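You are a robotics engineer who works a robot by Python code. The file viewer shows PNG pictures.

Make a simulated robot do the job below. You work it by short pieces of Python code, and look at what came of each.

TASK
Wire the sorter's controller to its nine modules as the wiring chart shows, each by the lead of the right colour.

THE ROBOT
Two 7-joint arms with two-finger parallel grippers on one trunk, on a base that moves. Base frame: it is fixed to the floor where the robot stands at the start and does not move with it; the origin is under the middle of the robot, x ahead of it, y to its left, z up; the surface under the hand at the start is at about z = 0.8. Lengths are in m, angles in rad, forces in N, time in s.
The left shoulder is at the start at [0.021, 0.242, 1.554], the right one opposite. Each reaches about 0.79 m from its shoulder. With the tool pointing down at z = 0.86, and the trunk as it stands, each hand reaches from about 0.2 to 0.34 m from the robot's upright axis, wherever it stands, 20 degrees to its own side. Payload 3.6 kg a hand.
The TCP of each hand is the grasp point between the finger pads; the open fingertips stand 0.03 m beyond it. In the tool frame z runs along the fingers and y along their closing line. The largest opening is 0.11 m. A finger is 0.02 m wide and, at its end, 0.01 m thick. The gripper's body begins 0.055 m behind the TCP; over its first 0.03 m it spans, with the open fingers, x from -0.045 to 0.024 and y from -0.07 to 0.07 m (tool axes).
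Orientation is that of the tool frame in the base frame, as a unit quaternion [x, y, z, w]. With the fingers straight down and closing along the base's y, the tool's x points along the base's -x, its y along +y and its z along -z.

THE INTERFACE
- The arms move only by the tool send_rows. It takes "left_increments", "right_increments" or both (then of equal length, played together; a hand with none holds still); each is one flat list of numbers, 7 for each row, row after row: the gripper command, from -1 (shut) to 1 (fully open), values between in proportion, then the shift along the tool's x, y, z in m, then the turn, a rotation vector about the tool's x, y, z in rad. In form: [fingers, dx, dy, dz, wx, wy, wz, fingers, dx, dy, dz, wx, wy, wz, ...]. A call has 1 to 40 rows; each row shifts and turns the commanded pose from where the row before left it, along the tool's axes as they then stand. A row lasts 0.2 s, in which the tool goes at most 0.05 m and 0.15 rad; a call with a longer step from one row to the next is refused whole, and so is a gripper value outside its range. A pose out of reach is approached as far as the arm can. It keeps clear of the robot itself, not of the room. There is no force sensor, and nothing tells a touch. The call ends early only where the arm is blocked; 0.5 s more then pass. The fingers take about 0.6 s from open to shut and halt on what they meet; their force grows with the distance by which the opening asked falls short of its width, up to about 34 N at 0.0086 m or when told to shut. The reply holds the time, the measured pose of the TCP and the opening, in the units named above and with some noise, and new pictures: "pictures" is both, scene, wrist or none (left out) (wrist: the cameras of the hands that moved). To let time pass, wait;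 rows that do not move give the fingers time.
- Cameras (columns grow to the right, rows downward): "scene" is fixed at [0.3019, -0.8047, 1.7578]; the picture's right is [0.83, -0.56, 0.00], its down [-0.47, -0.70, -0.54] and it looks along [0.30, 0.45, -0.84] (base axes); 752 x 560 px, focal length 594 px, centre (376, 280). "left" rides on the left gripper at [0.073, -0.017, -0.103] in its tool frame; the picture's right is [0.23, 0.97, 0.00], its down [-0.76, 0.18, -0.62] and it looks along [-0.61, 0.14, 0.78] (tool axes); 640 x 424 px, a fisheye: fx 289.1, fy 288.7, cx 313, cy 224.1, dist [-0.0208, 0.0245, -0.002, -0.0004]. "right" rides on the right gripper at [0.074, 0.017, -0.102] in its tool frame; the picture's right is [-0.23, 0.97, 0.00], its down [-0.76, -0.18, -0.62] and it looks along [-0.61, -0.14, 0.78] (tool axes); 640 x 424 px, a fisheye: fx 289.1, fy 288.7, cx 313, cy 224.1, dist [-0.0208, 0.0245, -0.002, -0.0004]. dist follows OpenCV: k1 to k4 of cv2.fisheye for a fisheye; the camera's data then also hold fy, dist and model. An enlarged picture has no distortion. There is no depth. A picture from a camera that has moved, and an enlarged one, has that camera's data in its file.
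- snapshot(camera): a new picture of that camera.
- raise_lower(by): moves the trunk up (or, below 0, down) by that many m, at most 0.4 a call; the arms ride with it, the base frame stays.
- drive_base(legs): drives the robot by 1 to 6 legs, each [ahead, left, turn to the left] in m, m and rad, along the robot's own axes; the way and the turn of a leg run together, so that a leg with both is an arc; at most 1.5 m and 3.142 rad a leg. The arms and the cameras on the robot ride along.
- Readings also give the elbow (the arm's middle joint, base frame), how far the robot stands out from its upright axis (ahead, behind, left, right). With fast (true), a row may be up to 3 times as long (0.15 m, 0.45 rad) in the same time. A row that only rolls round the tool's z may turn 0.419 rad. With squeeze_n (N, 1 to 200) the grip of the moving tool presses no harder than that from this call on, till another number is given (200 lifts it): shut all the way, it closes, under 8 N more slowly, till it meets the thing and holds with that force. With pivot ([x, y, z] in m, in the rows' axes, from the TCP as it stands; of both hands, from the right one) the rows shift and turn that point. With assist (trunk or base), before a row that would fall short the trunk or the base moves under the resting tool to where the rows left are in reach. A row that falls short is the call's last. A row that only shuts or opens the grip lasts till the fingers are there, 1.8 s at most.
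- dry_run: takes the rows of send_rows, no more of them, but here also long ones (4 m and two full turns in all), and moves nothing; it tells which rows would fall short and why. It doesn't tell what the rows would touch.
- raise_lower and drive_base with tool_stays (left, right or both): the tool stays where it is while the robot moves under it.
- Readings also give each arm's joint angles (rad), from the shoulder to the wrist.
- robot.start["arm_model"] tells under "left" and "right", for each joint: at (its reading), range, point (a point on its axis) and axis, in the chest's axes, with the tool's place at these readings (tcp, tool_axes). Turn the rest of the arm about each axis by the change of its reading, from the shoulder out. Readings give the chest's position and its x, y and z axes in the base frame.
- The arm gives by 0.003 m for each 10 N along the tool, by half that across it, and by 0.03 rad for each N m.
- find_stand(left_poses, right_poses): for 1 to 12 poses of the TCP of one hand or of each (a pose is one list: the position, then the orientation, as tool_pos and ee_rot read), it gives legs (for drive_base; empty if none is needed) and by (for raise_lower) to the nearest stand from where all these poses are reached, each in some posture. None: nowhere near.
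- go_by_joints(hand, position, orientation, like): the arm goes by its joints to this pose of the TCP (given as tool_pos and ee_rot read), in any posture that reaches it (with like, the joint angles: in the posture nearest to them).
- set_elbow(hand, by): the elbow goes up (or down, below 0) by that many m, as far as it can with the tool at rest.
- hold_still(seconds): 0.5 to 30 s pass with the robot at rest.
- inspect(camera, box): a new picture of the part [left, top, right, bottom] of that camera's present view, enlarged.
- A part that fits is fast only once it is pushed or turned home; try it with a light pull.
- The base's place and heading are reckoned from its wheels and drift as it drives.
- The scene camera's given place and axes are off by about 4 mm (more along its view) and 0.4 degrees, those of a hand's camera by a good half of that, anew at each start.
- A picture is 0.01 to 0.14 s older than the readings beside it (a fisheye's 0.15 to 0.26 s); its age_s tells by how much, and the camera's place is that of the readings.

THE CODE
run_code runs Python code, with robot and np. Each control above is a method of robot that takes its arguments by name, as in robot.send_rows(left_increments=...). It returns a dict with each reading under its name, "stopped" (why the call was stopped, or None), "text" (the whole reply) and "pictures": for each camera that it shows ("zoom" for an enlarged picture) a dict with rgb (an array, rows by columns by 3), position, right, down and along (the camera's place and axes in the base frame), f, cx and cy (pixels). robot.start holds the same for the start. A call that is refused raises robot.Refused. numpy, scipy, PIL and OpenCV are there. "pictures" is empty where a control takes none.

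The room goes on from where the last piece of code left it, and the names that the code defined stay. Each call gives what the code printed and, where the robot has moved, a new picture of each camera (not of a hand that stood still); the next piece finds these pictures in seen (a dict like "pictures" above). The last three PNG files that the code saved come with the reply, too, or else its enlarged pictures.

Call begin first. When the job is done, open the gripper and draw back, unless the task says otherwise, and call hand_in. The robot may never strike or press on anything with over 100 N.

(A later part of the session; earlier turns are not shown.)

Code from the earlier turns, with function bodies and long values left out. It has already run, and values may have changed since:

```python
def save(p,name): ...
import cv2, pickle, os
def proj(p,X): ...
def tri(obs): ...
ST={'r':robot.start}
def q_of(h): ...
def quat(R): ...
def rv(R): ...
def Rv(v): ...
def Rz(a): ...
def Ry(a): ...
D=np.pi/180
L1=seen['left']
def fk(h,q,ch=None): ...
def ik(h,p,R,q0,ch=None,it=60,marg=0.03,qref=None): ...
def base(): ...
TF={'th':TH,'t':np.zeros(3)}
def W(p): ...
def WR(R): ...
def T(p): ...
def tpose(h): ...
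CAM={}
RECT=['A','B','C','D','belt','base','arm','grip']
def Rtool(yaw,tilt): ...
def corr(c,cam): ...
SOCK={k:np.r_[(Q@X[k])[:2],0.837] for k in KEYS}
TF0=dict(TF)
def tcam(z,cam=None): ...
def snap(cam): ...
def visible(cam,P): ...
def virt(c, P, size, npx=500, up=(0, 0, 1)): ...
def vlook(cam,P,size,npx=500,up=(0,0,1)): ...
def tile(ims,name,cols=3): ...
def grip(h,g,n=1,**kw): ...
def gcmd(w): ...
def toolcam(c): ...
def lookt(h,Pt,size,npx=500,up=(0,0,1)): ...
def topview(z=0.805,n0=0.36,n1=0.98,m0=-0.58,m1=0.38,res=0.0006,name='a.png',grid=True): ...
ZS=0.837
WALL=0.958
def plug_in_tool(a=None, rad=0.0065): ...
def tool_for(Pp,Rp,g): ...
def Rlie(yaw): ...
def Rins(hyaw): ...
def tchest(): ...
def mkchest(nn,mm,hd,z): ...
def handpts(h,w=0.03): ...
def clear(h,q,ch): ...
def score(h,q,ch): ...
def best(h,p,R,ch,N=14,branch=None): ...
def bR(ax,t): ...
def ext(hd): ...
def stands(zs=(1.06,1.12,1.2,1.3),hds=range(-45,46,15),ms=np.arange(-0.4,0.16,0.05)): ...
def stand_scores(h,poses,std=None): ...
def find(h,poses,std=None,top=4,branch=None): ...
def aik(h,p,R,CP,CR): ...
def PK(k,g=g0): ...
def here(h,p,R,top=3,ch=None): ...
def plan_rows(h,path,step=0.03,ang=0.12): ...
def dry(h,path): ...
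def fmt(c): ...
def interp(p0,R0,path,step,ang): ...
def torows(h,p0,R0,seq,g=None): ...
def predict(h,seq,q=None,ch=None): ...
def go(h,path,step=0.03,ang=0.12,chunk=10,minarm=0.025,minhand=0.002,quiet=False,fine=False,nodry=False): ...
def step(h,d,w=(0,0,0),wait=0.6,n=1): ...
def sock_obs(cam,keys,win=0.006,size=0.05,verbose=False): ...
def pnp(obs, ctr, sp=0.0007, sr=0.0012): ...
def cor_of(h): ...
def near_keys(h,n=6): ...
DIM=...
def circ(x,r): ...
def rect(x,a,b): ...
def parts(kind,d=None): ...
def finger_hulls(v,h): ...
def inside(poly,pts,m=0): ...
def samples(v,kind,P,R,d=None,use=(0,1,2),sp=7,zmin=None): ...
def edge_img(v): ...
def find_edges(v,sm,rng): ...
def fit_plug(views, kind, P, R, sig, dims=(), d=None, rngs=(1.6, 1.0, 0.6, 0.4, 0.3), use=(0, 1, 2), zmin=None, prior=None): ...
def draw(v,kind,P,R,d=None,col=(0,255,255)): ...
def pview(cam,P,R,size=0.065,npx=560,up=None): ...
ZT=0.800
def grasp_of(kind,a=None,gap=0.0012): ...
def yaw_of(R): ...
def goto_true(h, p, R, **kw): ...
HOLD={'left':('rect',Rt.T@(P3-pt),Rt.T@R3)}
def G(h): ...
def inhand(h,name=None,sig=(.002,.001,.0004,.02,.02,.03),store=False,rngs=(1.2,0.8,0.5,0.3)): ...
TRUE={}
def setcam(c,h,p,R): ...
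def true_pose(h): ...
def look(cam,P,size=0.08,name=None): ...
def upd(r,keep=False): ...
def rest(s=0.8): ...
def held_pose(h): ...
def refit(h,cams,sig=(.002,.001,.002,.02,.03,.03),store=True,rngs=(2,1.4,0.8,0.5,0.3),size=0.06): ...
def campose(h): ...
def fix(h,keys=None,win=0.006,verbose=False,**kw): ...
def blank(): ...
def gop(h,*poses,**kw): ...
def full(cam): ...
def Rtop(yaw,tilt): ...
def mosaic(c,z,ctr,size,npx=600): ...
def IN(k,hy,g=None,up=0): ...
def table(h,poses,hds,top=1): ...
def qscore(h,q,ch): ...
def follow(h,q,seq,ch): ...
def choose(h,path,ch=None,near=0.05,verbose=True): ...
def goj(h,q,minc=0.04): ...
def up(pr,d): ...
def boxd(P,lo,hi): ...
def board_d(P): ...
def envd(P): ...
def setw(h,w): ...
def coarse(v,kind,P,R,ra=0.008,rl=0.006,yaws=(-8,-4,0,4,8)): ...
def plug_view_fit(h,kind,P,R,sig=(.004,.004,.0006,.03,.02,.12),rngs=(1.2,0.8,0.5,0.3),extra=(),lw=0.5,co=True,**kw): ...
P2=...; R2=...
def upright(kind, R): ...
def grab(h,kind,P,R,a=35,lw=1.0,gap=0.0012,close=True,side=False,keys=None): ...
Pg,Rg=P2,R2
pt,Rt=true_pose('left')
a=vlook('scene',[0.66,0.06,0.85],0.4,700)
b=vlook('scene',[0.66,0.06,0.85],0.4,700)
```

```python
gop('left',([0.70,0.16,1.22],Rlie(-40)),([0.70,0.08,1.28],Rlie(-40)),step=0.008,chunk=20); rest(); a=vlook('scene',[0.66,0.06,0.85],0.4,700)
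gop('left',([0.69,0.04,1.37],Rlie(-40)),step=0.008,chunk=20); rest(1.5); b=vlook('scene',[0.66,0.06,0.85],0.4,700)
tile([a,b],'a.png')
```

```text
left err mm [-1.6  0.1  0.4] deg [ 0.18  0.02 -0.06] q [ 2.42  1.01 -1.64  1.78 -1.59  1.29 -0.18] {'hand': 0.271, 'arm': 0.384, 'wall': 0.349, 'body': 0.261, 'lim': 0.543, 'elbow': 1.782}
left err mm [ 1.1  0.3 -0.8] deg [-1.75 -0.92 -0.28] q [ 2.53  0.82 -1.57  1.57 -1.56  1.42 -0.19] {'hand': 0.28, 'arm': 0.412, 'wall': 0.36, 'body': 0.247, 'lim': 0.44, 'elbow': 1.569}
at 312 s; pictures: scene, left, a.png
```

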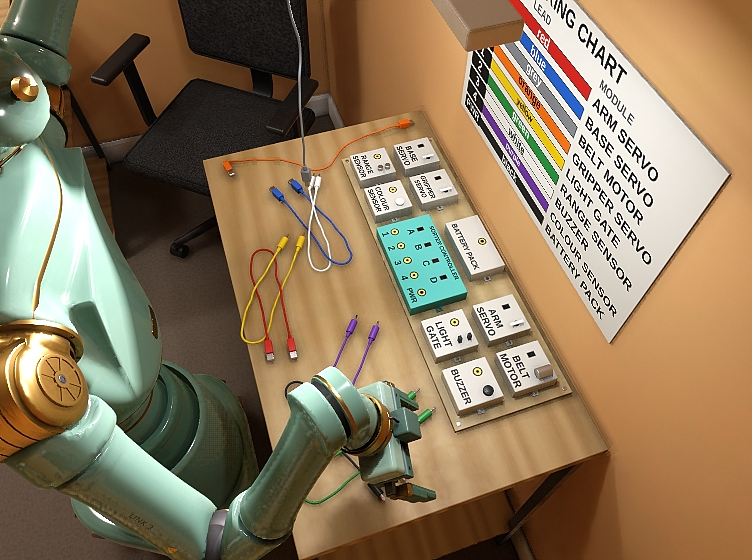

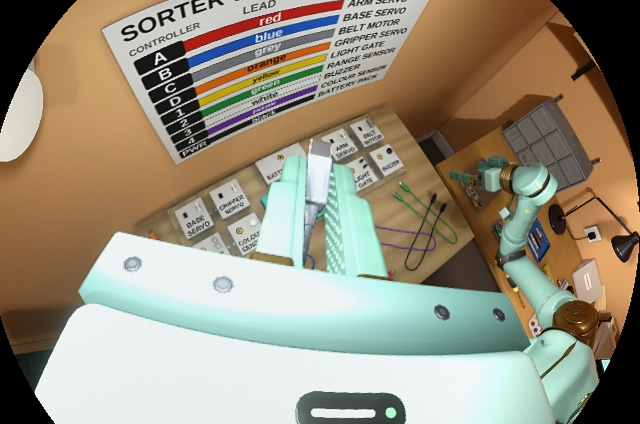

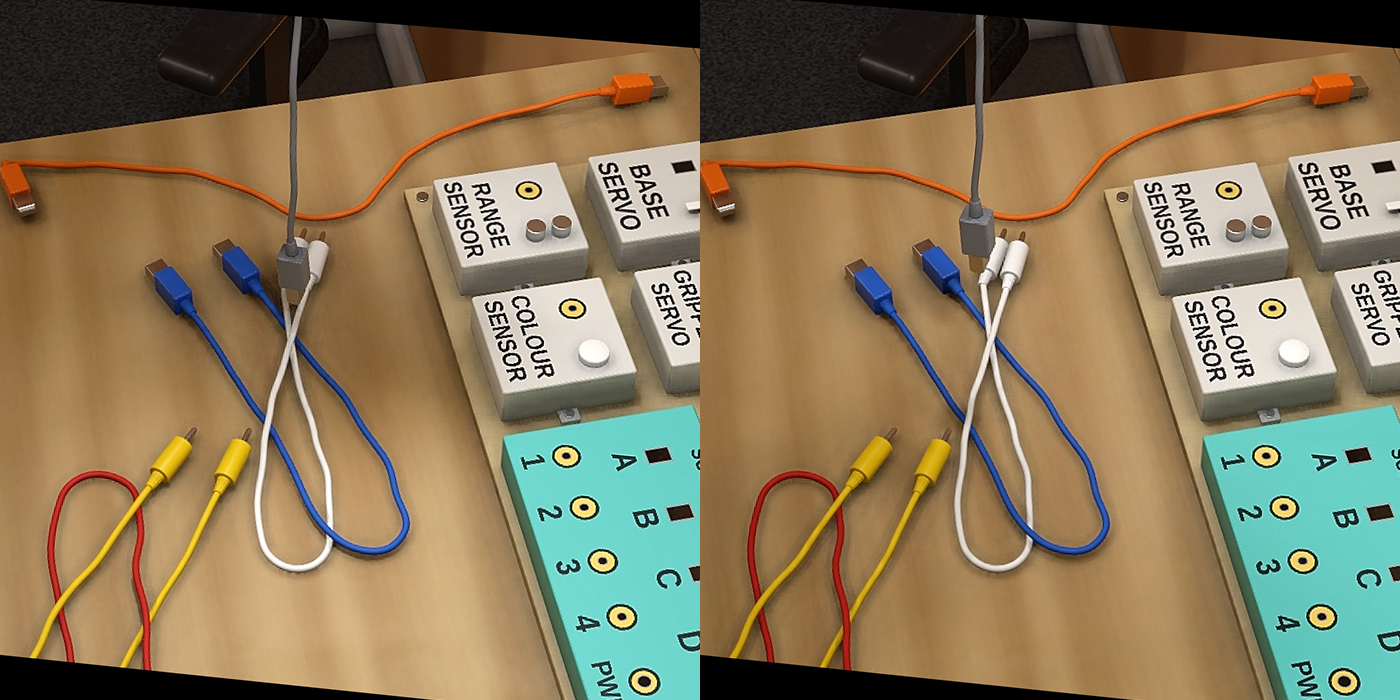

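```python
p,R=tpose('left'); print(rv(R@tool_for(np.zeros(3),Rlie(-40),G('left'))[1].T)/D)
gop('left',([0.725,-0.11,1.34],Rlie(-40)),step=0.008,chunk=25); rest(2); a=vlook('scene',[0.68,-0.1,0.85],0.4,700)
gop('left',([0.725,-0.11,1.288],Rlie(-40)),([0.69,-0.15,1.25],Rlie(-40)),([0.655,-0.19,1.19],Rlie(-45)),step=0.008,chunk=25); rest(); b=vlook('scene',[0.68,-0.1,0.85],0.4,700)
tile([a,b],'a.png')
```

```text
[-0.0362 -0.5038 -0.1503]
STOPPED: stopped in row 12 (left hand): the arm was blocked; the commanded pose is now the measured one
Traceback (most recent call last):
  File "code60", line 3, in <module>
    gop('left',([0.725,-0.11,1.34],Rlie(-40)),step=0.008,chunk=25); rest(2); a=vlook('scene',[0.68,-0.1,0.85],0.4,700)
    ~~~^^^^^^^^^^^^^^^^^^^^^^^^^^^^^^^^^^^^^^^^^^^^^^^^^^^^^^^^^^^
  File "code44", line 2, in gop
    def gop(h,*poses,**kw): go(h,[tool_for(np.array(P,float),R,G(h)) for P,R in poses],**kw)
                            ~~^^^^^^^^^^^^^^^^^^^^^^^^^^^^^^^^^^^^^^^^^^^^^^^^^^^^^^^^^^^^^^
  File "code31", line 32, in go
    if r['stopped']: raise RuntimeError(r['stopped'])
                     ^^^^^^^^^^^^^^^^^^^^^^^^^^^^^^^^
RuntimeError: stopped in row 12 (left hand): the arm was blocked; the commanded pose is now the measured one
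at 315 s; pictures: scene, left
```

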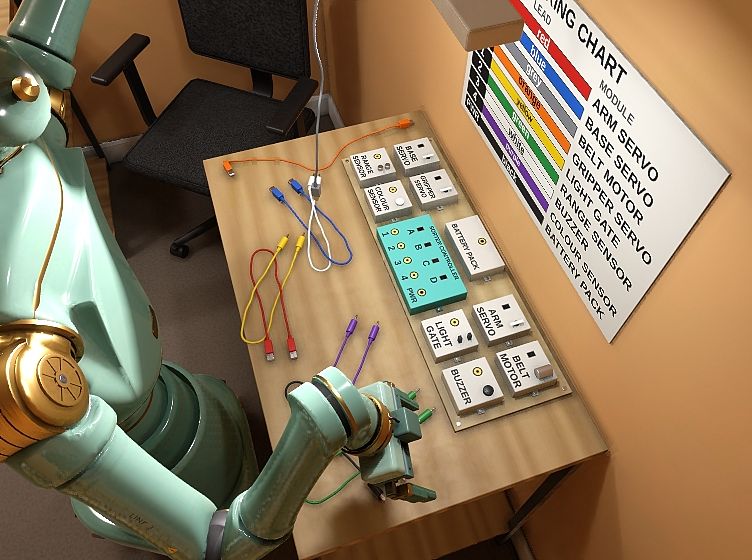

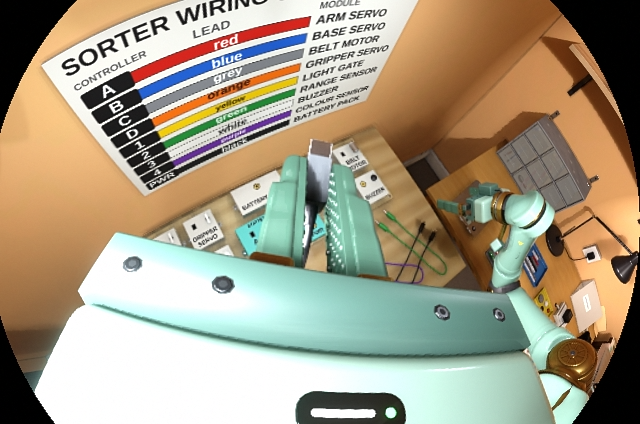

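```python
print(ST['r']['text']); print(tpose('left'))
go('right',[(np.array([0.62,-0.42,1.0]),Rtool(30,50)),(np.array([0.60,-0.33,1.05]),Rtool(65,100))]); rest()
F=full('right'); p,R=tpose('left')
save(vlook('right',p+[0,0,0.08],0.8,900),'a.png')
```

```text
clock: 314.9
left_tool_pos: [0.6531, -0.1897, 1.3751]
left_ee_rot: [0.783, -0.402, 0.424, 0.213]
left_width: 0.0119
left_joint angles: [2.473, 0.684, -1.555, 1.62, -1.669, 1.271, 0.061]
left_elbow: [0.4785, 0.1794, 1.3457]
right_tool_pos: [0.4756, -0.6282, 0.9906]
right_ee_rot: [0.209, 0.942, -0.058, 0.256]
right_width: 0.11
right_joint angles: [0.541, 0.503, 0.117, 2.215, 2.33, 2.859, 2.187]
right_elbow: [0.2035, -0.5871, 0.9304]
left joints allow a turn about the tool's z of: [2.967, -2.967]
trunk travel left (down, up): [-0.286, 0.477]
robot x, y, heading: [0.1147, -0.1502, -0.264]
stands out: [0.568, 0.292, 0.482, 0.464]
chest position: [0.1668, -0.1652, 1.1724]
chest axes: [[0.9528, -0.2575, -0.1607], [0.2609, 0.9654, 0.0], [0.1552, -0.0419, 0.987]]
stopped in row 12 (left hand): the arm was blocked; the commanded pose is now the measured one
(array([ 0.68  , -0.0131,  1.3751]), array([[ 0.4231, -0.6297,  0.6515],
       [-0.3509, -0.7768, -0.523 ],
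       [ 0.8354, -0.0073, -0.5496]]))
Traceback (most recent call last):
  File "code61", line 3, in <module>
    go('right',[(np.array([0.62,-0.42,1.0]),Rtool(30,50)),(np.array([0.60,-0.33,1.05]),Rtool(65,100))]); rest()
    ~~^^^^^^^^^^^^^^^^^^^^^^^^^^^^^^^^^^^^^^^^^^^^^^^^^^^^^^^^^^^^^^^^^^^^^^^^^^^^^^^^^^^^^^^^^^^^^^^^^
  File "code31", line 25, in go
    if not ok: raise RuntimeError('dry run: '+t)
               ^^^^^^^^^^^^^^^^^^^^^^^^^^^^^^^^^
RuntimeError: dry run: right hand would fall short: row 11, 12, 13, 14 (row 11: joint 5, 6 at its end (1 is at the shoulder); short by 0.01 m and 0.105 rad; another posture of the arm reaches the last pose; with assist the robot looks for a place from which the rows are in reach)
at 318 s; pictures: scene
```

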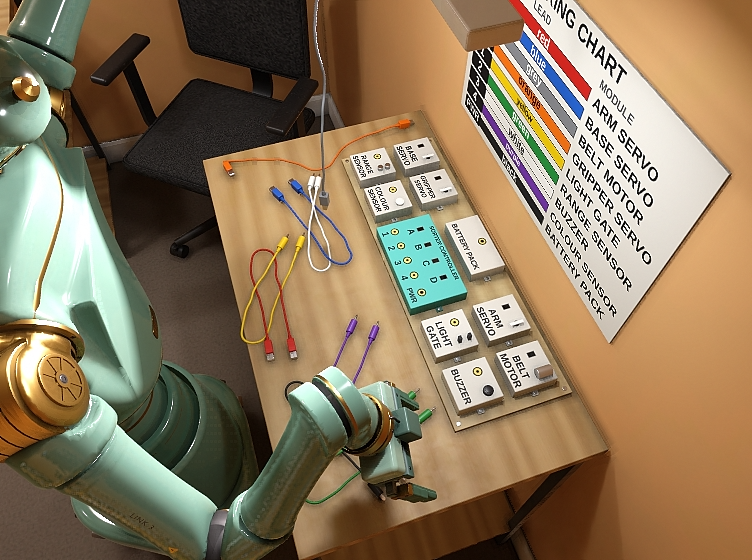

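```python
for path in ([(np.array([0.68,-0.45,1.05]),Rtool(0,95))],[(np.array([0.68,-0.45,1.05]),Rtool(0,95)),(np.array([0.66,-0.33,1.08]),Rtool(40,105))],[(np.array([0.66,-0.36,1.08]),Rtool(40,60)),(np.array([0.66,-0.33,1.10]),Rtool(50,110))]):
    print(dry('right',path)[:150],predict('right',interp(*tpose('right'),path,0.04,0.15)))
```

```text
right hand would fall short: row 6, 7, 8 (row 6: the arm would meet the robot's body; short by 0.011 m and 0.14 rad; another posture of the arm reache (False, array([0.2437, 0.0902, 0.1097, 2.3144, 2.8323, 0.958 , 2.972 ]), {'hand': 0.154, 'arm': 0.056, 'wall': 0.395, 'body': 0.025, 'lim': 0.03, 'elbow': 2.264})
right hand would fall short: row 6, 7, 8, 9, 10, 11, 12, 13 (row 6: the arm would meet the robot's body; short by 0.011 m and 0.14 rad; another postur (False, array([ 0.2872,  0.1171, -0.2571,  2.4833,  2.8323,  1.1006,  2.972 ]), {'hand': 0.154, 'arm': 0.056, 'wall': 0.395, 'body': 0.025, 'lim': 0.03, 'elbow': 2.264})
right hand would fall short: row 11, 12, 13 (row 11: joint 2, 5 at its end (1 is at the shoulder); short by 0.006 m and 0.14 rad; another posture of t (False, array([ 1.0667, -0.3714,  1.0742,  1.8483,  2.8323,  2.8323,  0.7749]), {'hand': 0.18, 'arm': 0.06, 'wall': 0.322, 'body': 0.061, 'lim': 0.03, 'elbow': 1.848})
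at 318 s; pictures: scene
```

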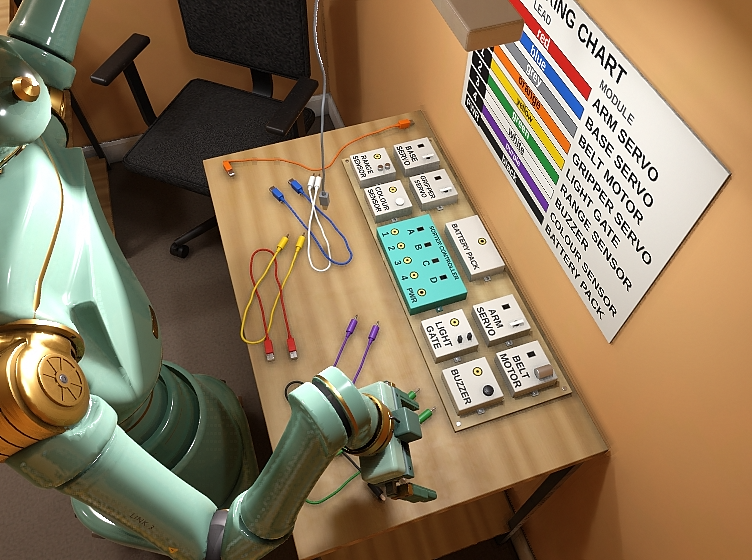

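```python
q=choose('right',[(np.array([0.62,-0.36,1.08]),Rtool(60,105))],near=0.02)
goj('right',q); rest()
p,R=tpose('left')
VU=vlook('right',p+[0,-0.05,0.10],0.9,900); save(VU,'a.png')
```

```text
choose 1.44 [ 0.18  0.89 -0.04  2.01 -0.74  0.76  1.46] [ 0.18  0.89 -0.04  2.01 -0.74  0.76  1.46]
  choose 1.44 [ 0.27  0.37  0.3   2.01  2.31 -1.29 -0.64] [ 0.27  0.37  0.3   2.01  2.31 -1.29 -0.64]
Traceback (most recent call last):
  File "code63", line 3, in <module>
    goj('right',q); rest()
    ~~~^^^^^^^^^^^
  File "code51", line 25, in goj
    p,R=fk(h,q,ch)[:2]; r=upd(robot.go_by_joints(hand=h,position=W(p).tolist(),orientation=quat(WR(R)),like=[float(x) for x in q]))
                              ~~~~~~~~~~~~~~~~~~^^^^^^^^^^^^^^^^^^^^^^^^^^^^^^^^^^^^^^^^^^^^^^^^^^^^^^^^^^^^^^^^^^^^^^^^^^^^^^^^^^
Refused: it found no way there; nothing moved
at 318 s; pictures: scene
```

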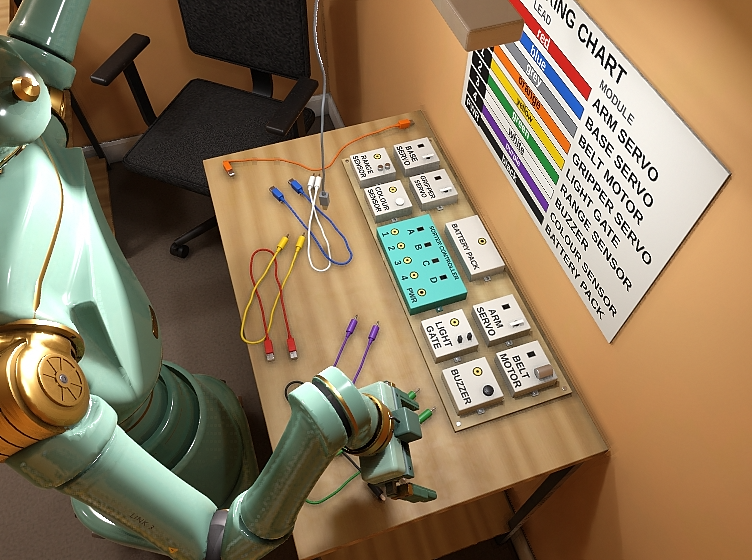

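```python
def jpath_clear(h,q0,q,ch):
    m=None
    for t in np.linspace(0,1,30):
        qq=q0+(q-q0)*t; c=clear(h,qq,ch); tp,Rt=fk(h,qq,ch)[:2]; c['tip']=envd((tp+0.03*Rt[:,2])[None]).min()-0.04; m=c if m is None else {k:min(m[k],c[k]) for k in c}
    return m
def goj(h,q,minc=0.04,seg=1.3):
    ch=tchest(); q0=q_of(h); m=jpath_clear(h,q0,q,ch)
    if min(m['hand'],m['arm'],m['wall'],m['tip'])<minc: raise RuntimeError('joint path clearance %s'%fmt(m))
    n=int(np.ceil(np.abs(q-q0).max()/seg))
    for i in range(n):
        qq=q0+(q-q0)*(i+1)/n; p,R=fk(h,qq,tchest())[:2]
        r=upd(robot.go_by_joints(hand=h,position=W(p).tolist(),orientation=quat(WR(R)),like=[float(x) for x in qq]))
        if r['stopped']: raise RuntimeError(r['stopped'])
        if np.abs(q_of(h)-qq).max()>0.6: raise RuntimeError('other posture %s %s'%(q_of(h),qq))
    print(h,'by joints',np.round(q_of(h),2),'off',round(float(np.abs(q_of(h)-q).max()),2),fmt(m))
print(q,fmt(jpath_clear('right',q_of('right'),q,tchest())))
goj('right',q); rest()
p,R=tpose('left')
VU=vlook('right',p+[0,-0.05,0.10],0.9,900); save(VU,'a.png')
```

```text
[ 0.182   0.8907 -0.0377  2.0081 -0.7404  0.7579  1.4642] {'hand': 0.151, 'arm': 0.092, 'wall': 0.372, 'body': 0.184, 'lim': 0.003, 'elbow': 2.008, 'tip': 0.124}
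right by joints [ 0.19  0.92 -0.07  2.01 -0.67  0.73  1.42] off 0.07 {'hand': 0.151, 'arm': 0.092, 'wall': 0.372, 'body': 0.184, 'lim': 0.003, 'elbow': 2.008, 'tip': 0.124}
at 324 s; pictures: scene, right, a.png
```

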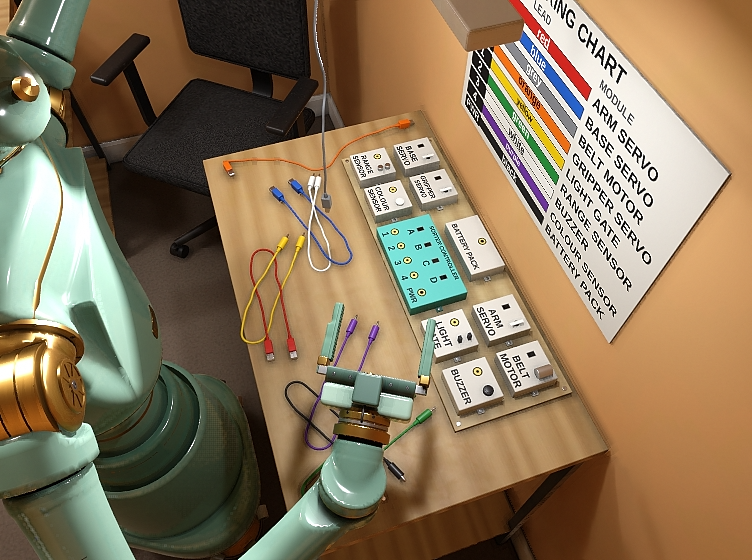

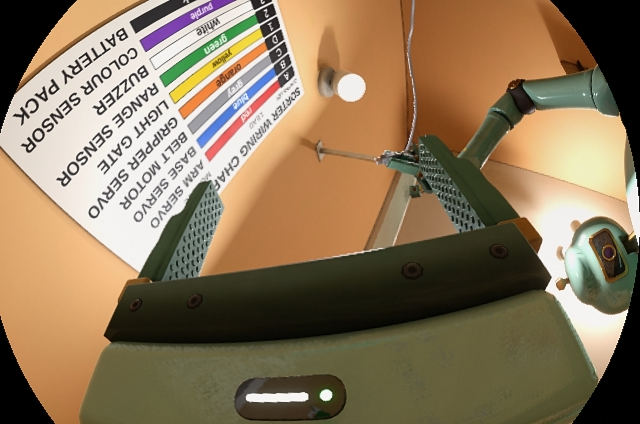

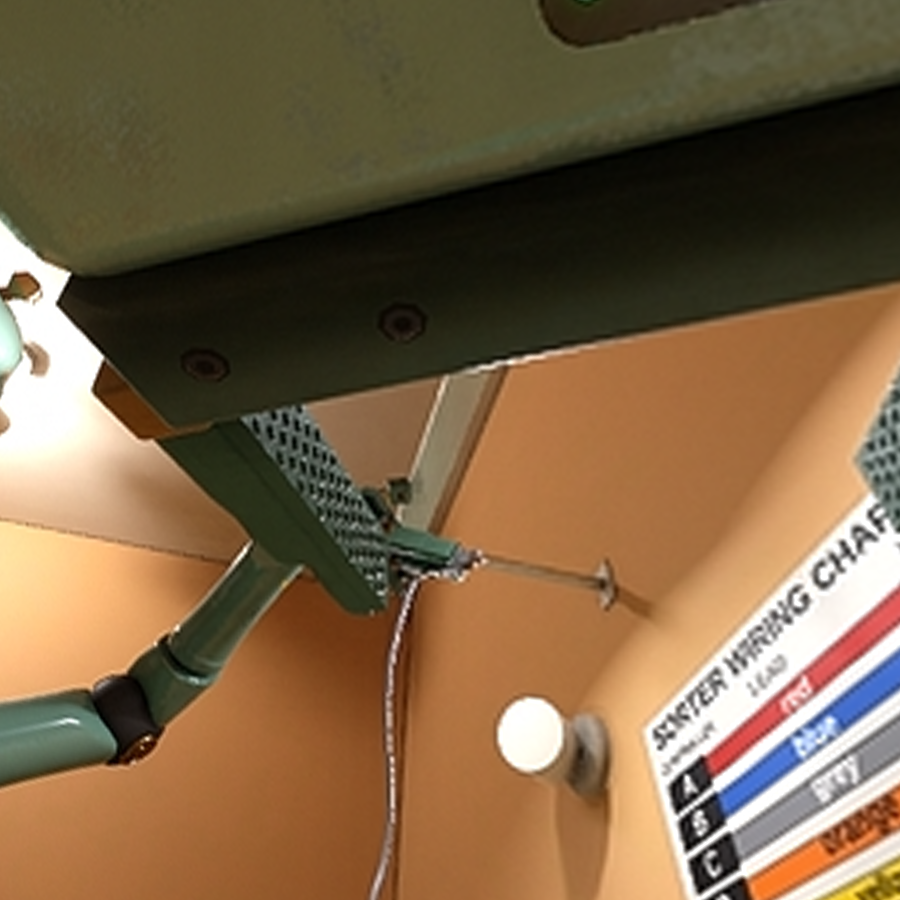

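```python
F=full('right'); L1c=tcam(dict(L1,TF=TF0),'left')
print('lamp',tri([(F,350,88),(L1c,370,252)]))
print('bar end',[T(x) for x in ([0.5261,-0.568,1.5334],[0.5598,-0.5808,1.5305])])
def envd(P):
    left=np.minimum(boxd(P,[0.3,0.8,0],[1,1.4,1.1]),boxd(P,[-1.5,0.73,0],[0.1,1.4,2]))
    bd=board_d(P) if len(P)<200 else boxd(P,[0.733,-0.413,0],[0.936,0.197,ZS+0.02])
    top=np.minimum(boxd(P,[0.63,-0.48,1.49],[1,0.35,3]),boxd(P,[0.82,0.12,1.26],[1,0.36,3]))
    return np.array([boxd(P,[0.437,-0.535,0],[0.96,0.325,ZT]),bd,WALL-P[:,0],top,left,boxd(P,[-0.8,-1.6,0],[0.72,-0.64,0.80])])
step('left',[-0.02,0,-0.035],n=5); print(tpose('left')[0],fmt(clear('left',q_of('left'),tchest())))
rest(1.5); save(vlook('scene',[0.66,0.0,0.85],0.4,700),'a.png'); save(inhand('left'),'b.png')
```

```text
lamp (array([0.8783, 0.236 , 1.3656]), [array([-0.1, -0.5]), array([-0.4,  0.6])])
bar end [array([ 0.6559, -0.4114,  1.5334]), array([ 0.6917, -0.415 ,  1.5305])]
[ 0.6585 -0.0111  1.344 ] {'hand': -0.007, 'arm': 0.053, 'wall': 0.373, 'body': 0.242, 'lim': 0.511, 'elbow': 1.796}
in hand: shift mm [ 0.44  0.54 -0.  ] turn deg [-0.2  0.7  0.5] res 0.028 width 0.0119
at 328 s; pictures: scene, left, a.png, b.png
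```

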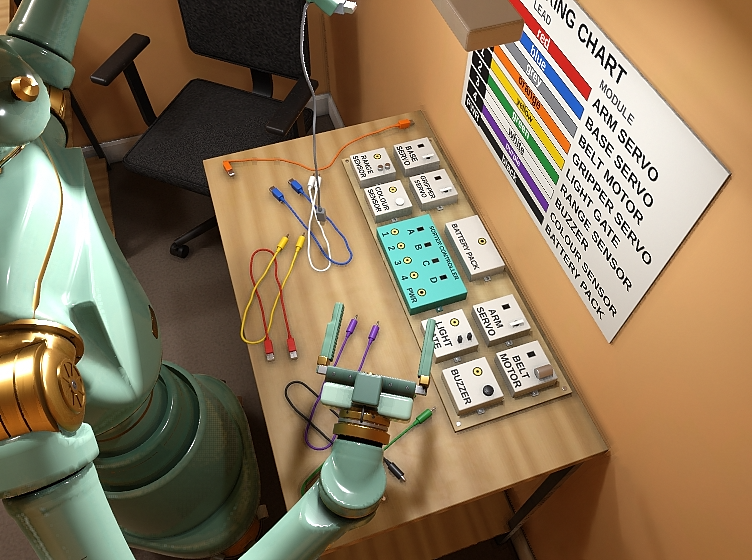

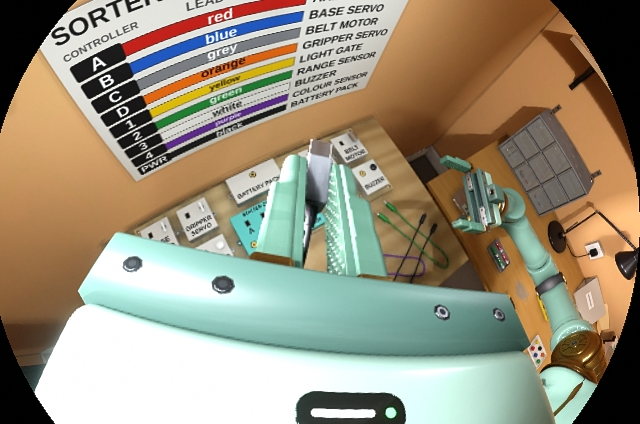

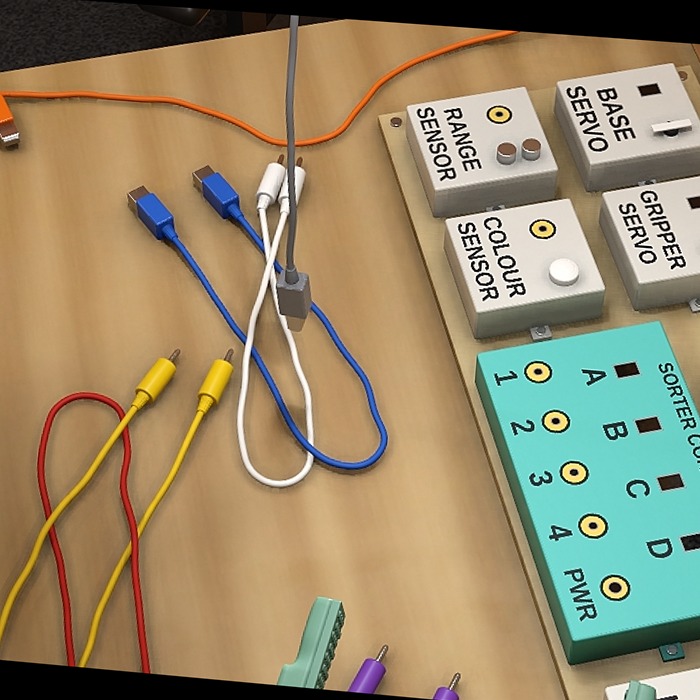

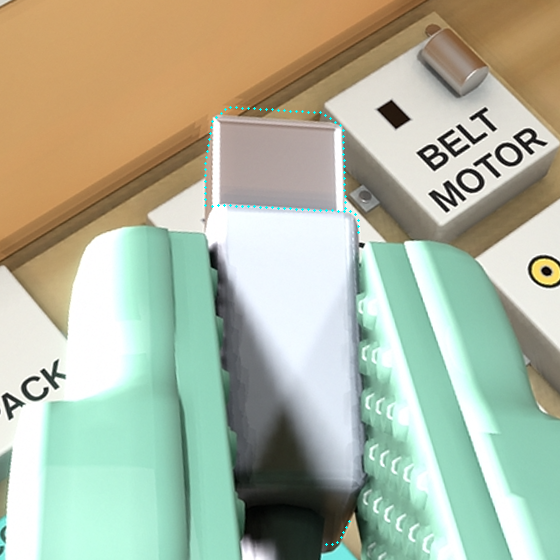

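```python
go('right',(np.array([0.60,-0.50,1.0]),Rtool(10,75)))
Pp,Rp=held_pose('left'); print(Pp)
Ra=Rlie(-40)@Ry(-22*D)
gop('left',(Pp+[0,0,0.0],Ra),ang=0.05,minhand=-0.01)
gop('left',([0.72,-0.11,1.33],Ra),step=0.008,chunk=25); rest(2); a=vlook('scene',[0.68,-0.1,0.85],0.4,700)
gop('left',([0.72,-0.11,1.292],Ra),([0.685,-0.15,1.255],Ra),([0.65,-0.19,1.19],Rlie(-45)@Ry(-10*D)),step=0.008,chunk=25); rest(); b=vlook('scene',[0.68,-0.1,0.85],0.4,700)
tile([a,b],'a.png')
```

```text
right err mm [-0.9  0.5 -0.3] deg [ 0.01 -0.12  0.03] q [-1.04  1.3   0.77  2.34 -0.18 -0.47  1.7 ] {'hand': 0.127, 'arm': 0.198, 'wall': 0.49, 'body': 0.271, 'lim': 0.11, 'elbow': 2.34}
[ 0.6844 -0.0332  1.3255]
left err mm [0.6 0.6 1.1] deg [-0.09 -0.06  0.13] q [ 2.32  0.92 -1.51  2.05 -2.01  0.9   0.54] {'hand': 0.034, 'arm': 0.106, 'wall': 0.394, 'body': 0.255, 'lim': 0.464, 'elbow': 2.049}
left err mm [-1.3  0.9  0.2] deg [-0.   -0.08  0.19] q [ 2.28  0.65 -1.52  1.87 -2.16  0.9   0.67] {'hand': 0.021, 'arm': 0.079, 'wall': 0.359, 'body': 0.231, 'lim': 0.639, 'elbow': 1.874}
left err mm [-0.4 -0.2 -0.9] deg [-0.04  0.5  -0.06] q [ 2.2   0.48 -1.61  2.09 -2.37  1.03  0.93] {'hand': 0.141, 'arm': 0.179, 'wall': 0.402, 'body': 0.153, 'lim': 0.426, 'elbow': 2.087}
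at 344 s; pictures: scene, right, left, a.png
```

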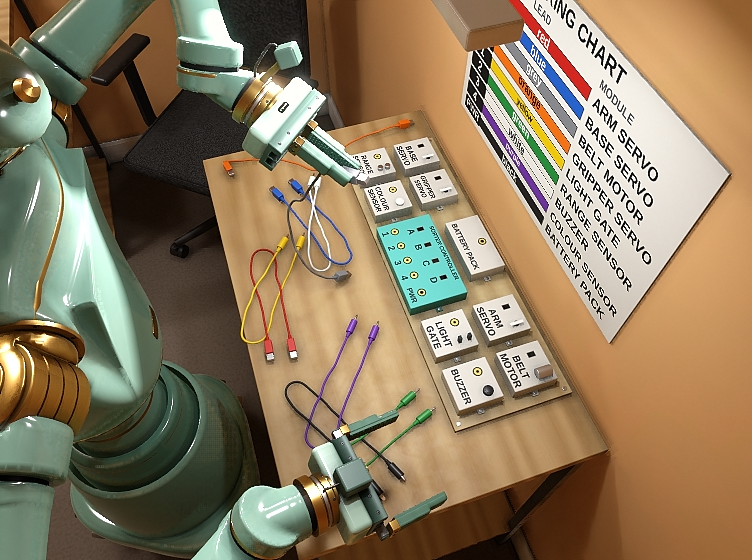

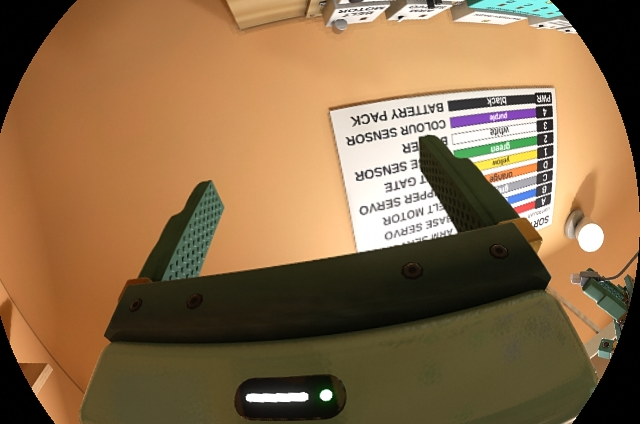

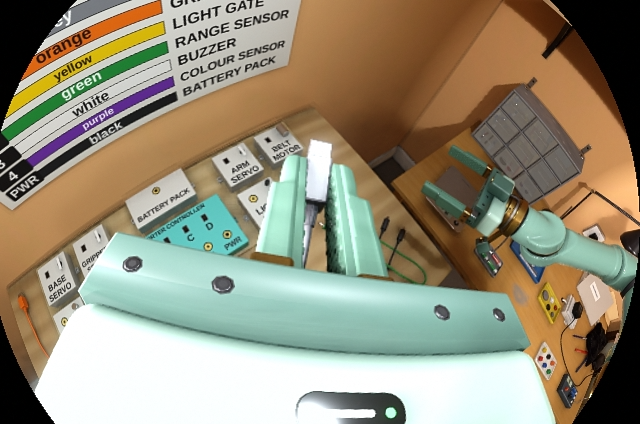

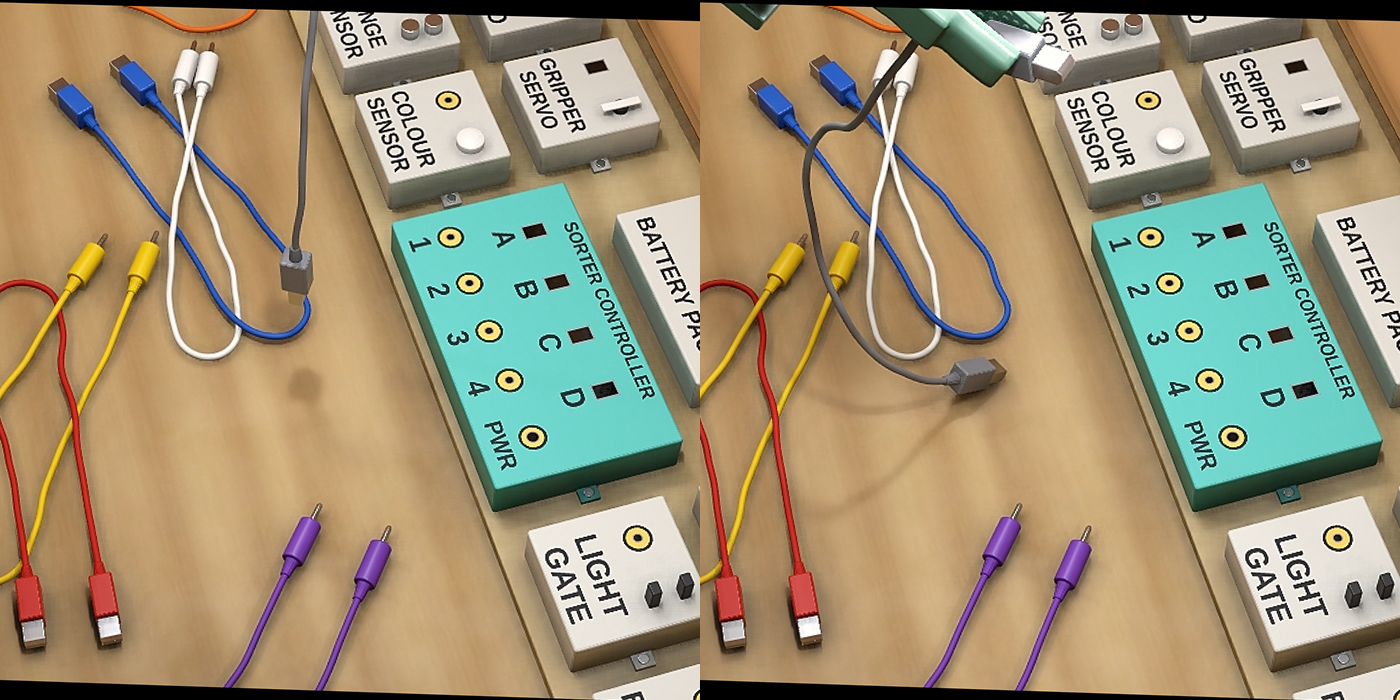

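```python
def PP(h,*poses): return [tool_for(np.array(P,float),R,G(h)) for P,R in poses]
path=PP('left',([0.67,-0.21,1.10],Rlie(-30)@Ry(20*D)),([0.74,-0.20,1.0],Rins(-90)),(SOCK['C']+[0,0,0.055],Rins(-90)))
print(predict('left',interp(*tpose('left'),path,0.04,0.15)),dry('left',path))
```

```text
(False, array([ 1.5659, -0.0623, -1.5027,  0.244 , -1.4632,  1.5052,  1.2911]), {'hand': 0.088, 'arm': 0.146, 'wall': 0.097, 'body': 0.125, 'lim': 0.209, 'elbow': 0.244}) left hand would fall short: row 24 (row 24: the arm is stretched; short by 0.012 m and 0.0 rad; the last pose is in reach with the trunk moved by -0.15 m; with assist the robot looks for a place from which the rows are in reach)
at 344 s; pictures: scene
```

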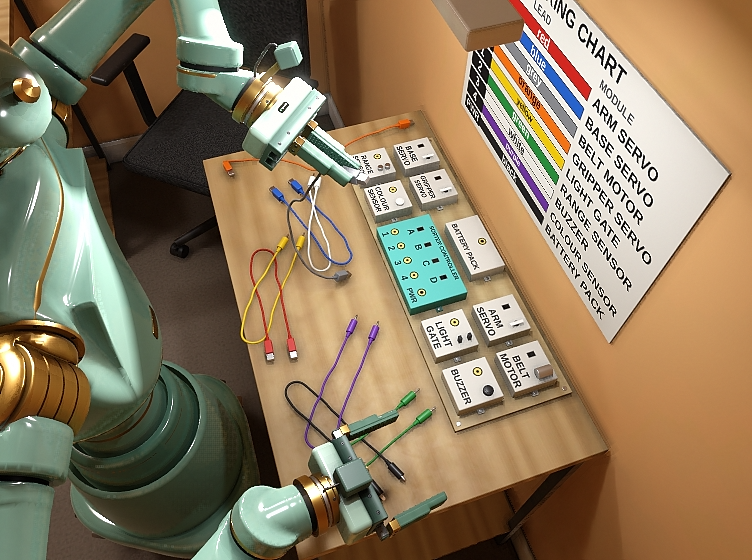

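```python
def tbase():
    b=base(); p=T(np.r_[b[:2],0]); return np.array([p[0],p[1],(b[2]-TF['th'])/D,ST['r']['chest position'][2]])
def stand_check(st,stay=None):
    b=tbase(); out={}
    for h in('left','right'):
        q=q_of(h); m=None; p,R=tpose(h); ok=True
        for t in np.linspace(0,1,9)[1:]:
            s=b+(np.array(st)-b)*t; ch=mkchest(*s)
            if stay in(h,'both'): q,o=ik(h,p,R,q,ch); ok&=o
            c=clear(h,q,ch); tp,Rt=fk(h,q,ch)[:2]; c['tip']=envd((tp+0.03*Rt[:,2])[None]).min()-0.04; m=c if m is None else {k:min(m[k],c[k]) for k in c}
        out[h]=(ok,fmt(m))
    return out
def stand(nn,mm,hd,z=None,stay=None,minc=0.03):
    b=tbase(); z=b[3] if z is None else z; st=np.array([nn,mm,hd,z])
    assert nn<=0.425-ext(hd) and -0.33<=mm<=0.125,'stand outside'
    c=stand_check(st,stay); print(c)
    for h in c:
        ok,m=c[h]; keys=('arm','wall') if stay in(h,'both') else ('arm','wall','hand','tip')
        if not ok or min(m[k] for k in keys)<minc: raise RuntimeError('stand check '+h)
    kw={'tool_stays':stay} if stay else {}
    def lift():
        if abs(z-tbase()[3])>0.01:
            r=upd(robot.raise_lower(by=float(z-tbase()[3]),**kw))
            if r['stopped']: raise RuntimeError(r['stopped'])
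    if z>b[3]: lift()
    # waypoints that keep the base's corners off the table's shelf
    hs=np.linspace(b[2],hd,12); nmax=0.425-max(ext(x) for x in hs); way=[]
    if abs(hd-b[2])>0.6:
        if b[0]>nmax: way.append((nmax-0.003,b[1],b[2]))
        way.append((min(nn,nmax-0.003),mm,hd))
    way.append((nn,mm,hd)); legs=[]; cur=b[:3]
    for w in way:
        d=np.array([w[0]-cur[0],w[1]-cur[1],0]); a=(w[2]-cur[2])*D
        if np.linalg.norm(d)<0.004 and abs(a)<0.01: continue
        v=Rz(-(cur[2]*D+a/2))@d/(np.sinc(a/2/np.pi)); legs.append([float(v[0]),float(v[1]),float(a)]); cur=np.array(w)
    if legs:
        r=upd(robot.drive_base(legs=legs,**kw))
        if r['stopped']: raise RuntimeError(r['stopped'])
    if z<=b[3]: lift()
    rest(); print('stand',np.round(tbase(),3),{h:(np.round(q_of(h),2).tolist(),fmt(clear(h,q_of(h),tchest()))) for h in('left','right')})
def reloc(h,keys=None,win=0.018):
    p,R=TRUE[h]=campose(h); obs=sock_obs(h,keys or near_keys(h,8),win=win,verbose=True)
    if len(obs)<2: print('reloc: too few sockets'); return
    x,e=pnp(obs,p,sp=np.array([.015,.015,.0007]),sr=np.array([.0012,.0012,.02])); print('reloc',np.round(x*1000,1),'res',round(e,2))
    Q=Rz(x[5]); t=p-Q@p+np.r_[x[:2],0]   # true = Q believed + t
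    TF['th']-=x[5]; TF['t']=TF['t']-Rz(TF['th'])@t; TRUE.clear(); TRUE[h]=(p+x[:3],Rv(x[3:])@R); print('stand',np.round(tbase(),3))
QP={'right':np.array([0.25,0.35,0,2.2,-0.2,-0.4,1.0]),'left':np.array([0.25,0.35,0,2.2,0.2,0.4,1.0])}
goj('right',QP['right'])
gop('left',([0.67,-0.21,1.10],Rlie(-30)@Ry(20*D)),([0.72,-0.20,1.0],Rins(-90)),step=0.015,chunk=15)
stand(0.145,-0.14,-20,1.12,stay='left')
reloc('left'); save(vlook('scene',[0.70,-0.14,0.88],0.45,800),'a.png')
```

```text
Traceback (most recent call last):
  File "code68", line 49, in <module>
    goj('right',QP['right'])
    ~~~^^^^^^^^^^^^^^^^^^^^^
  File "code64", line 15, in goj
    if np.abs(q_of(h)-qq).max()>0.6: raise RuntimeError('other posture %s %s'%(q_of(h),qq))
                                     ^^^^^^^^^^^^^^^^^^^^^^^^^^^^^^^^^^^^^^^^^^^^^^^^^^^^^^
RuntimeError: other posture [ 0.74   1.134 -0.892  2.204 -0.618 -1.145  2.44 ] [ 0.25  0.35  0.    2.2  -0.2  -0.4   1.  ]
at 348 s; pictures: scene, right
```

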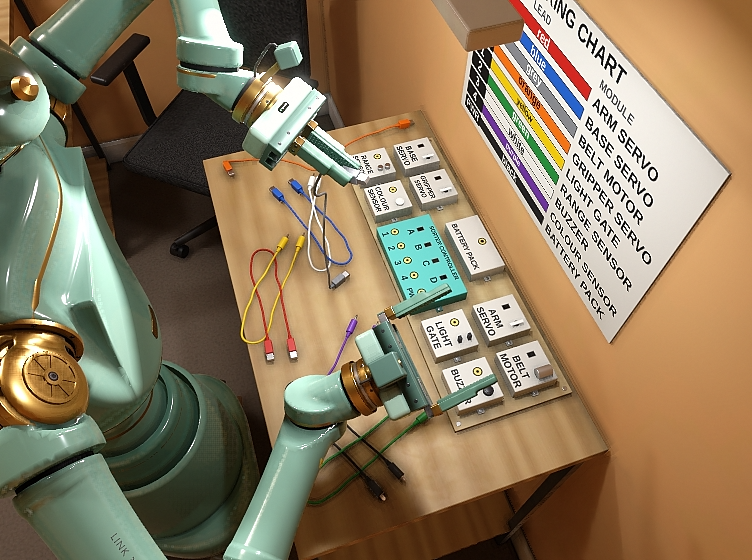

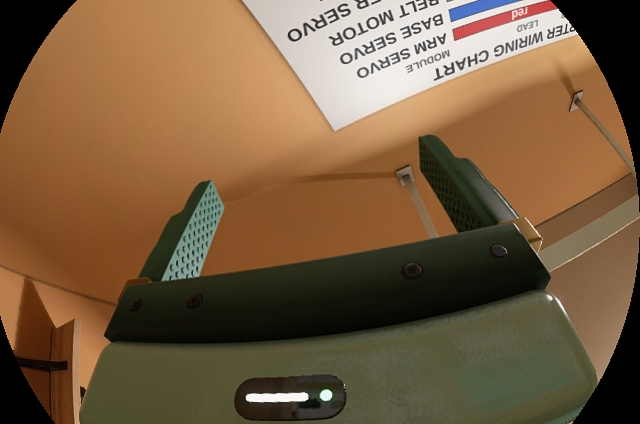

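```python
print(tpose('right')[0],T(ST['r']['right_elbow']))
gop('left',([0.67,-0.21,1.10],Rlie(-30)@Ry(20*D)),([0.72,-0.20,1.0],Rins(-90)),step=0.015,chunk=15)
stand(0.145,-0.14,-20,1.12,stay='left')
reloc('left'); save(vlook('scene',[0.70,-0.14,0.88],0.45,800),'a.png')
```

```text
[ 0.6912 -0.4139  1.118 ] [ 0.3232 -0.6284  1.0503]
left err mm [ 0.1  2.  -0.2] deg [0.07 0.1  0.09] q [ 1.69  0.2  -1.46  1.18 -1.61  1.31  2.1 ] {'hand': 0.17, 'arm': 0.161, 'wall': 0.187, 'body': 0.17, 'lim': 0.6, 'elbow': 1.175}
{'left': (True, {'hand': 0.17, 'arm': 0.151, 'wall': 0.187, 'body': 0.183, 'lim': 0.646, 'elbow': 1.25, 'tip': 0.132}), 'right': (True, {'hand': 0.115, 'arm': 0.133, 'wall': 0.408, 'body': 0.254, 'lim': 0.31, 'elbow': 2.203, 'tip': 0.215})}
stand [  0.14   -0.139 -19.34    1.121] {'left': ([1.8, 0.9, -1.38, 1.76, -1.66, 1.36, 2.37], {'hand': 0.164, 'arm': 0.146, 'wall': 0.187, 'body': 0.252, 'lim': 0.632, 'elbow': 1.759}), 'right': ([0.26, 0.53, -0.07, 2.27, -0.45, -0.52, 1.43], {'hand': 0.132, 'arm': 0.031, 'wall': 0.516, 'body': 0.171, 'lim': 0.241, 'elbow': 2.272})}
light 0.97 [-0.9  5.6]; arm 0.99 [-1.1  6.2]; buz 0.97 [-0.2  5.8]; 
reloc [ 1.1 -4.7  0.6  0.  -0.  -6. ] res 0.01
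stand [  0.141  -0.14  -19.683   1.121]
at 360 s; pictures: scene, right, left, a.png
```

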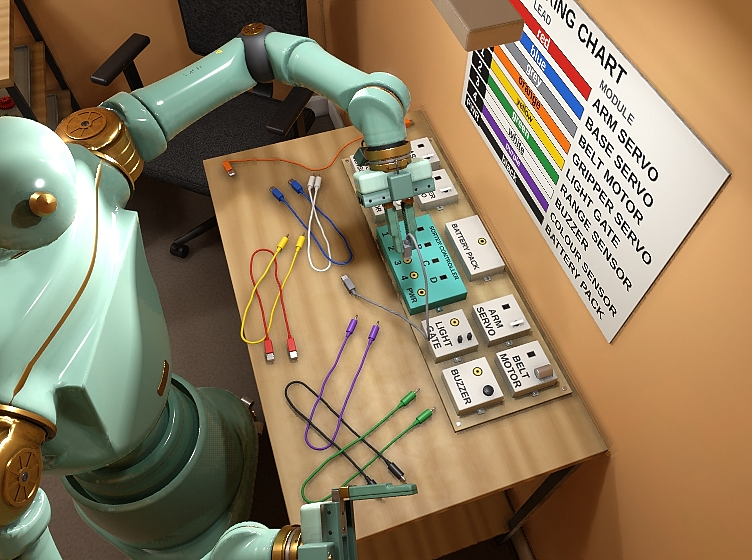

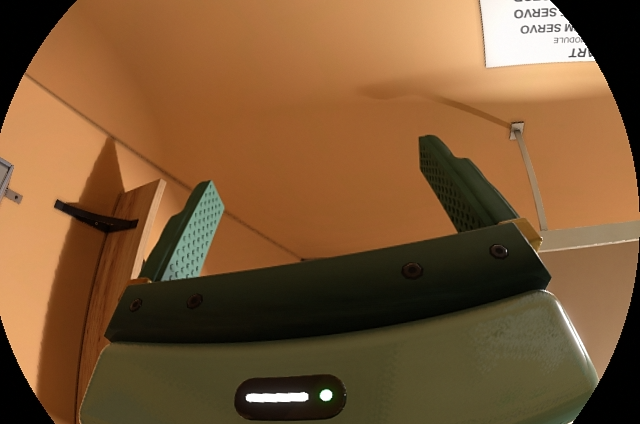

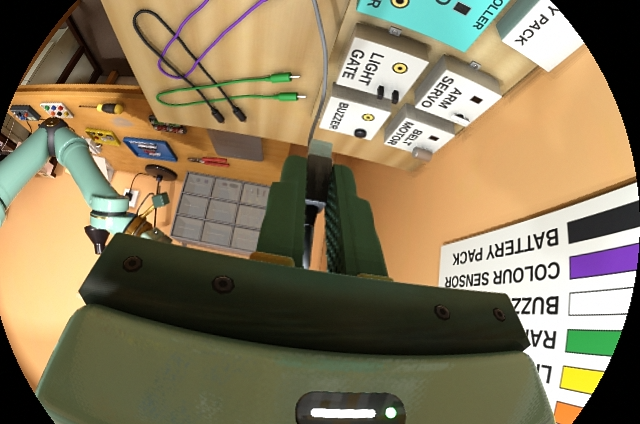

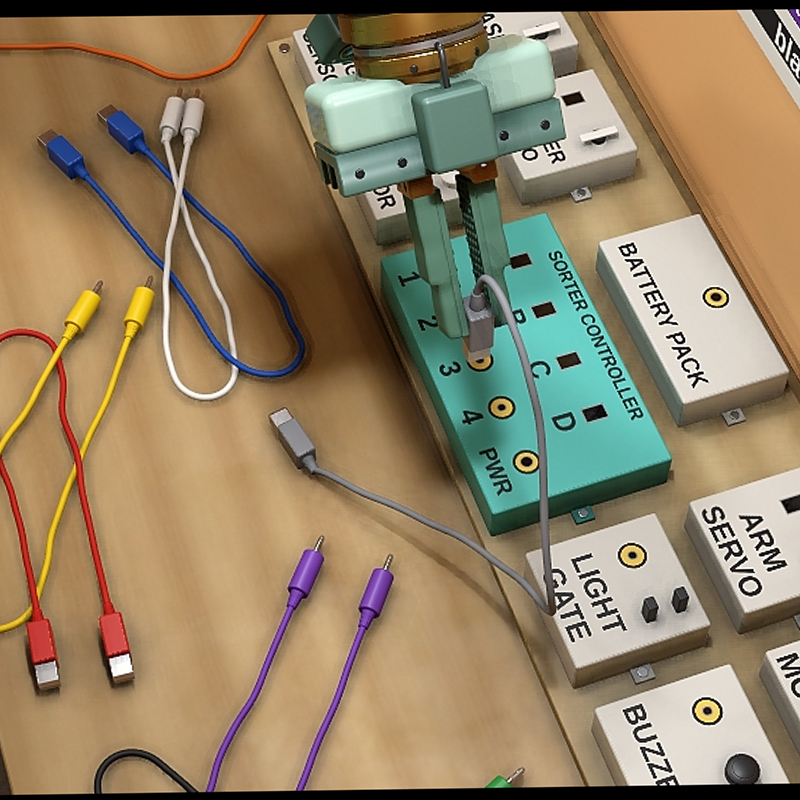

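```python
def visible(cam,P):
    if cam=='scene': return True
    p,R=true_pose(cam); c=setcam(dict(CAM[cam][2]),cam,p,R); u=proj(c,P)
    d=P-c['position']; dist=np.linalg.norm(d); d/=dist; dt=R.T@d
    return 30<u[0]<610 and 15<u[1]<400 and np.arctan2(-dt[0],dt[2])<48*D and d@c['along']>np.cos(52*D) and dist<0.42 and d[2]<-0.27
def tip_err(h,k,hy):
    Pp,Rp=held_pose(h); l=DIM[HOLD[h][0]]['l']; tip=Pp+l*Rp[:,0]; e=tip-SOCK[k]; w=rv(Rp@Rins(hy).T)/D
    if HOLD[h][0]=='round': w=np.r_[np.cross([0,0,-1.],Rp[:,0])[:2]/D,0]
    print('tip off socket mm',np.round(e*1000,2),'tilt/turn deg',np.round(w,1)); return e
def hover(h,k,hy,dz,**kw):
    l=DIM[HOLD[h][0]]['l']; goto_true(h,*tool_for(SOCK[k]+[0,0,l+dz],Rins(hy),G(h)),quiet=True,**kw); rest(); fix(h); return tip_err(h,k,hy)
def sockview(h,k,cams=None,size=0.06):
    ims=[]; Pp,Rp=held_pose(h); kind=HOLD[h][0]
    for cam in cams or (h,'scene'):
        v=vlook(cam,SOCK[k]+[0,0,0.008],size,560)
        if cam!='scene': v['width']=ST['r'][cam+'_width']+0.001
        im=v['rgb'].copy()
        for s in samples(v,kind,Pp,Rp,sp=7,zmin=ZS): cv2.circle(im,(int(s[4][0]),int(s[4][1])),1,(0,255,255),-1)
        o=rect(0,0.013,0.009)[[0,1,3,2]][:,[1,2,0]] if k in RECT else circ(0,0.003)[::3,[1,2,0]]
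        for u in proj(v,SOCK[k]+o): cv2.circle(im,(int(u[0]),int(u[1])),2,(255,0,0),-1)
        ims.append(im)
    return ims
gop('left',(SOCK['C']+[0,0,0.06],Rins(-90)),step=0.015); rest(); fix('left')
hover('left','C',-90,0.008,step=0.012)
ims=refit('left',['left','scene'],sig=(.001,.001,.001,.015,.02,.015),rngs=(1.2,0.8,0.5,0.3)); tip_err('left','C',-90)
tile(ims+sockview('left','C'),'a.png',2)
```

```text
left err mm [ 0.1 -2.9 -0.2] deg [0.   0.02 0.28] q [ 1.61  0.91 -1.4   1.37 -1.55  1.32  1.88] {'hand': 0.086, 'arm': 0.149, 'wall': 0.094, 'body': 0.252, 'lim': 1.126, 'elbow': 1.37}
fix left ['3', 'C', '4', 'batt', 'D'] [-0.7 -0.4 -1.   1.5  0.   0.1] res 0.18
fix left ['2', '3', '4'] [-0.9  0.  -0.8  0.3  0.  -0.4] res 0.03
tip off socket mm [0.95 0.52 8.41] tilt/turn deg [-0.2  0.1  0. ]
refit: shift mm [-0.35  0.67  1.16] turn deg [-0.1  3.2 -0.1] res 0.044 in tool [ 0.0041 -0.0001  0.0377]
tip off socket mm [0.3  0.96 8.78] tilt/turn deg [-3.5  0.   0.1]
at 367 s; pictures: scene, left, a.png
```

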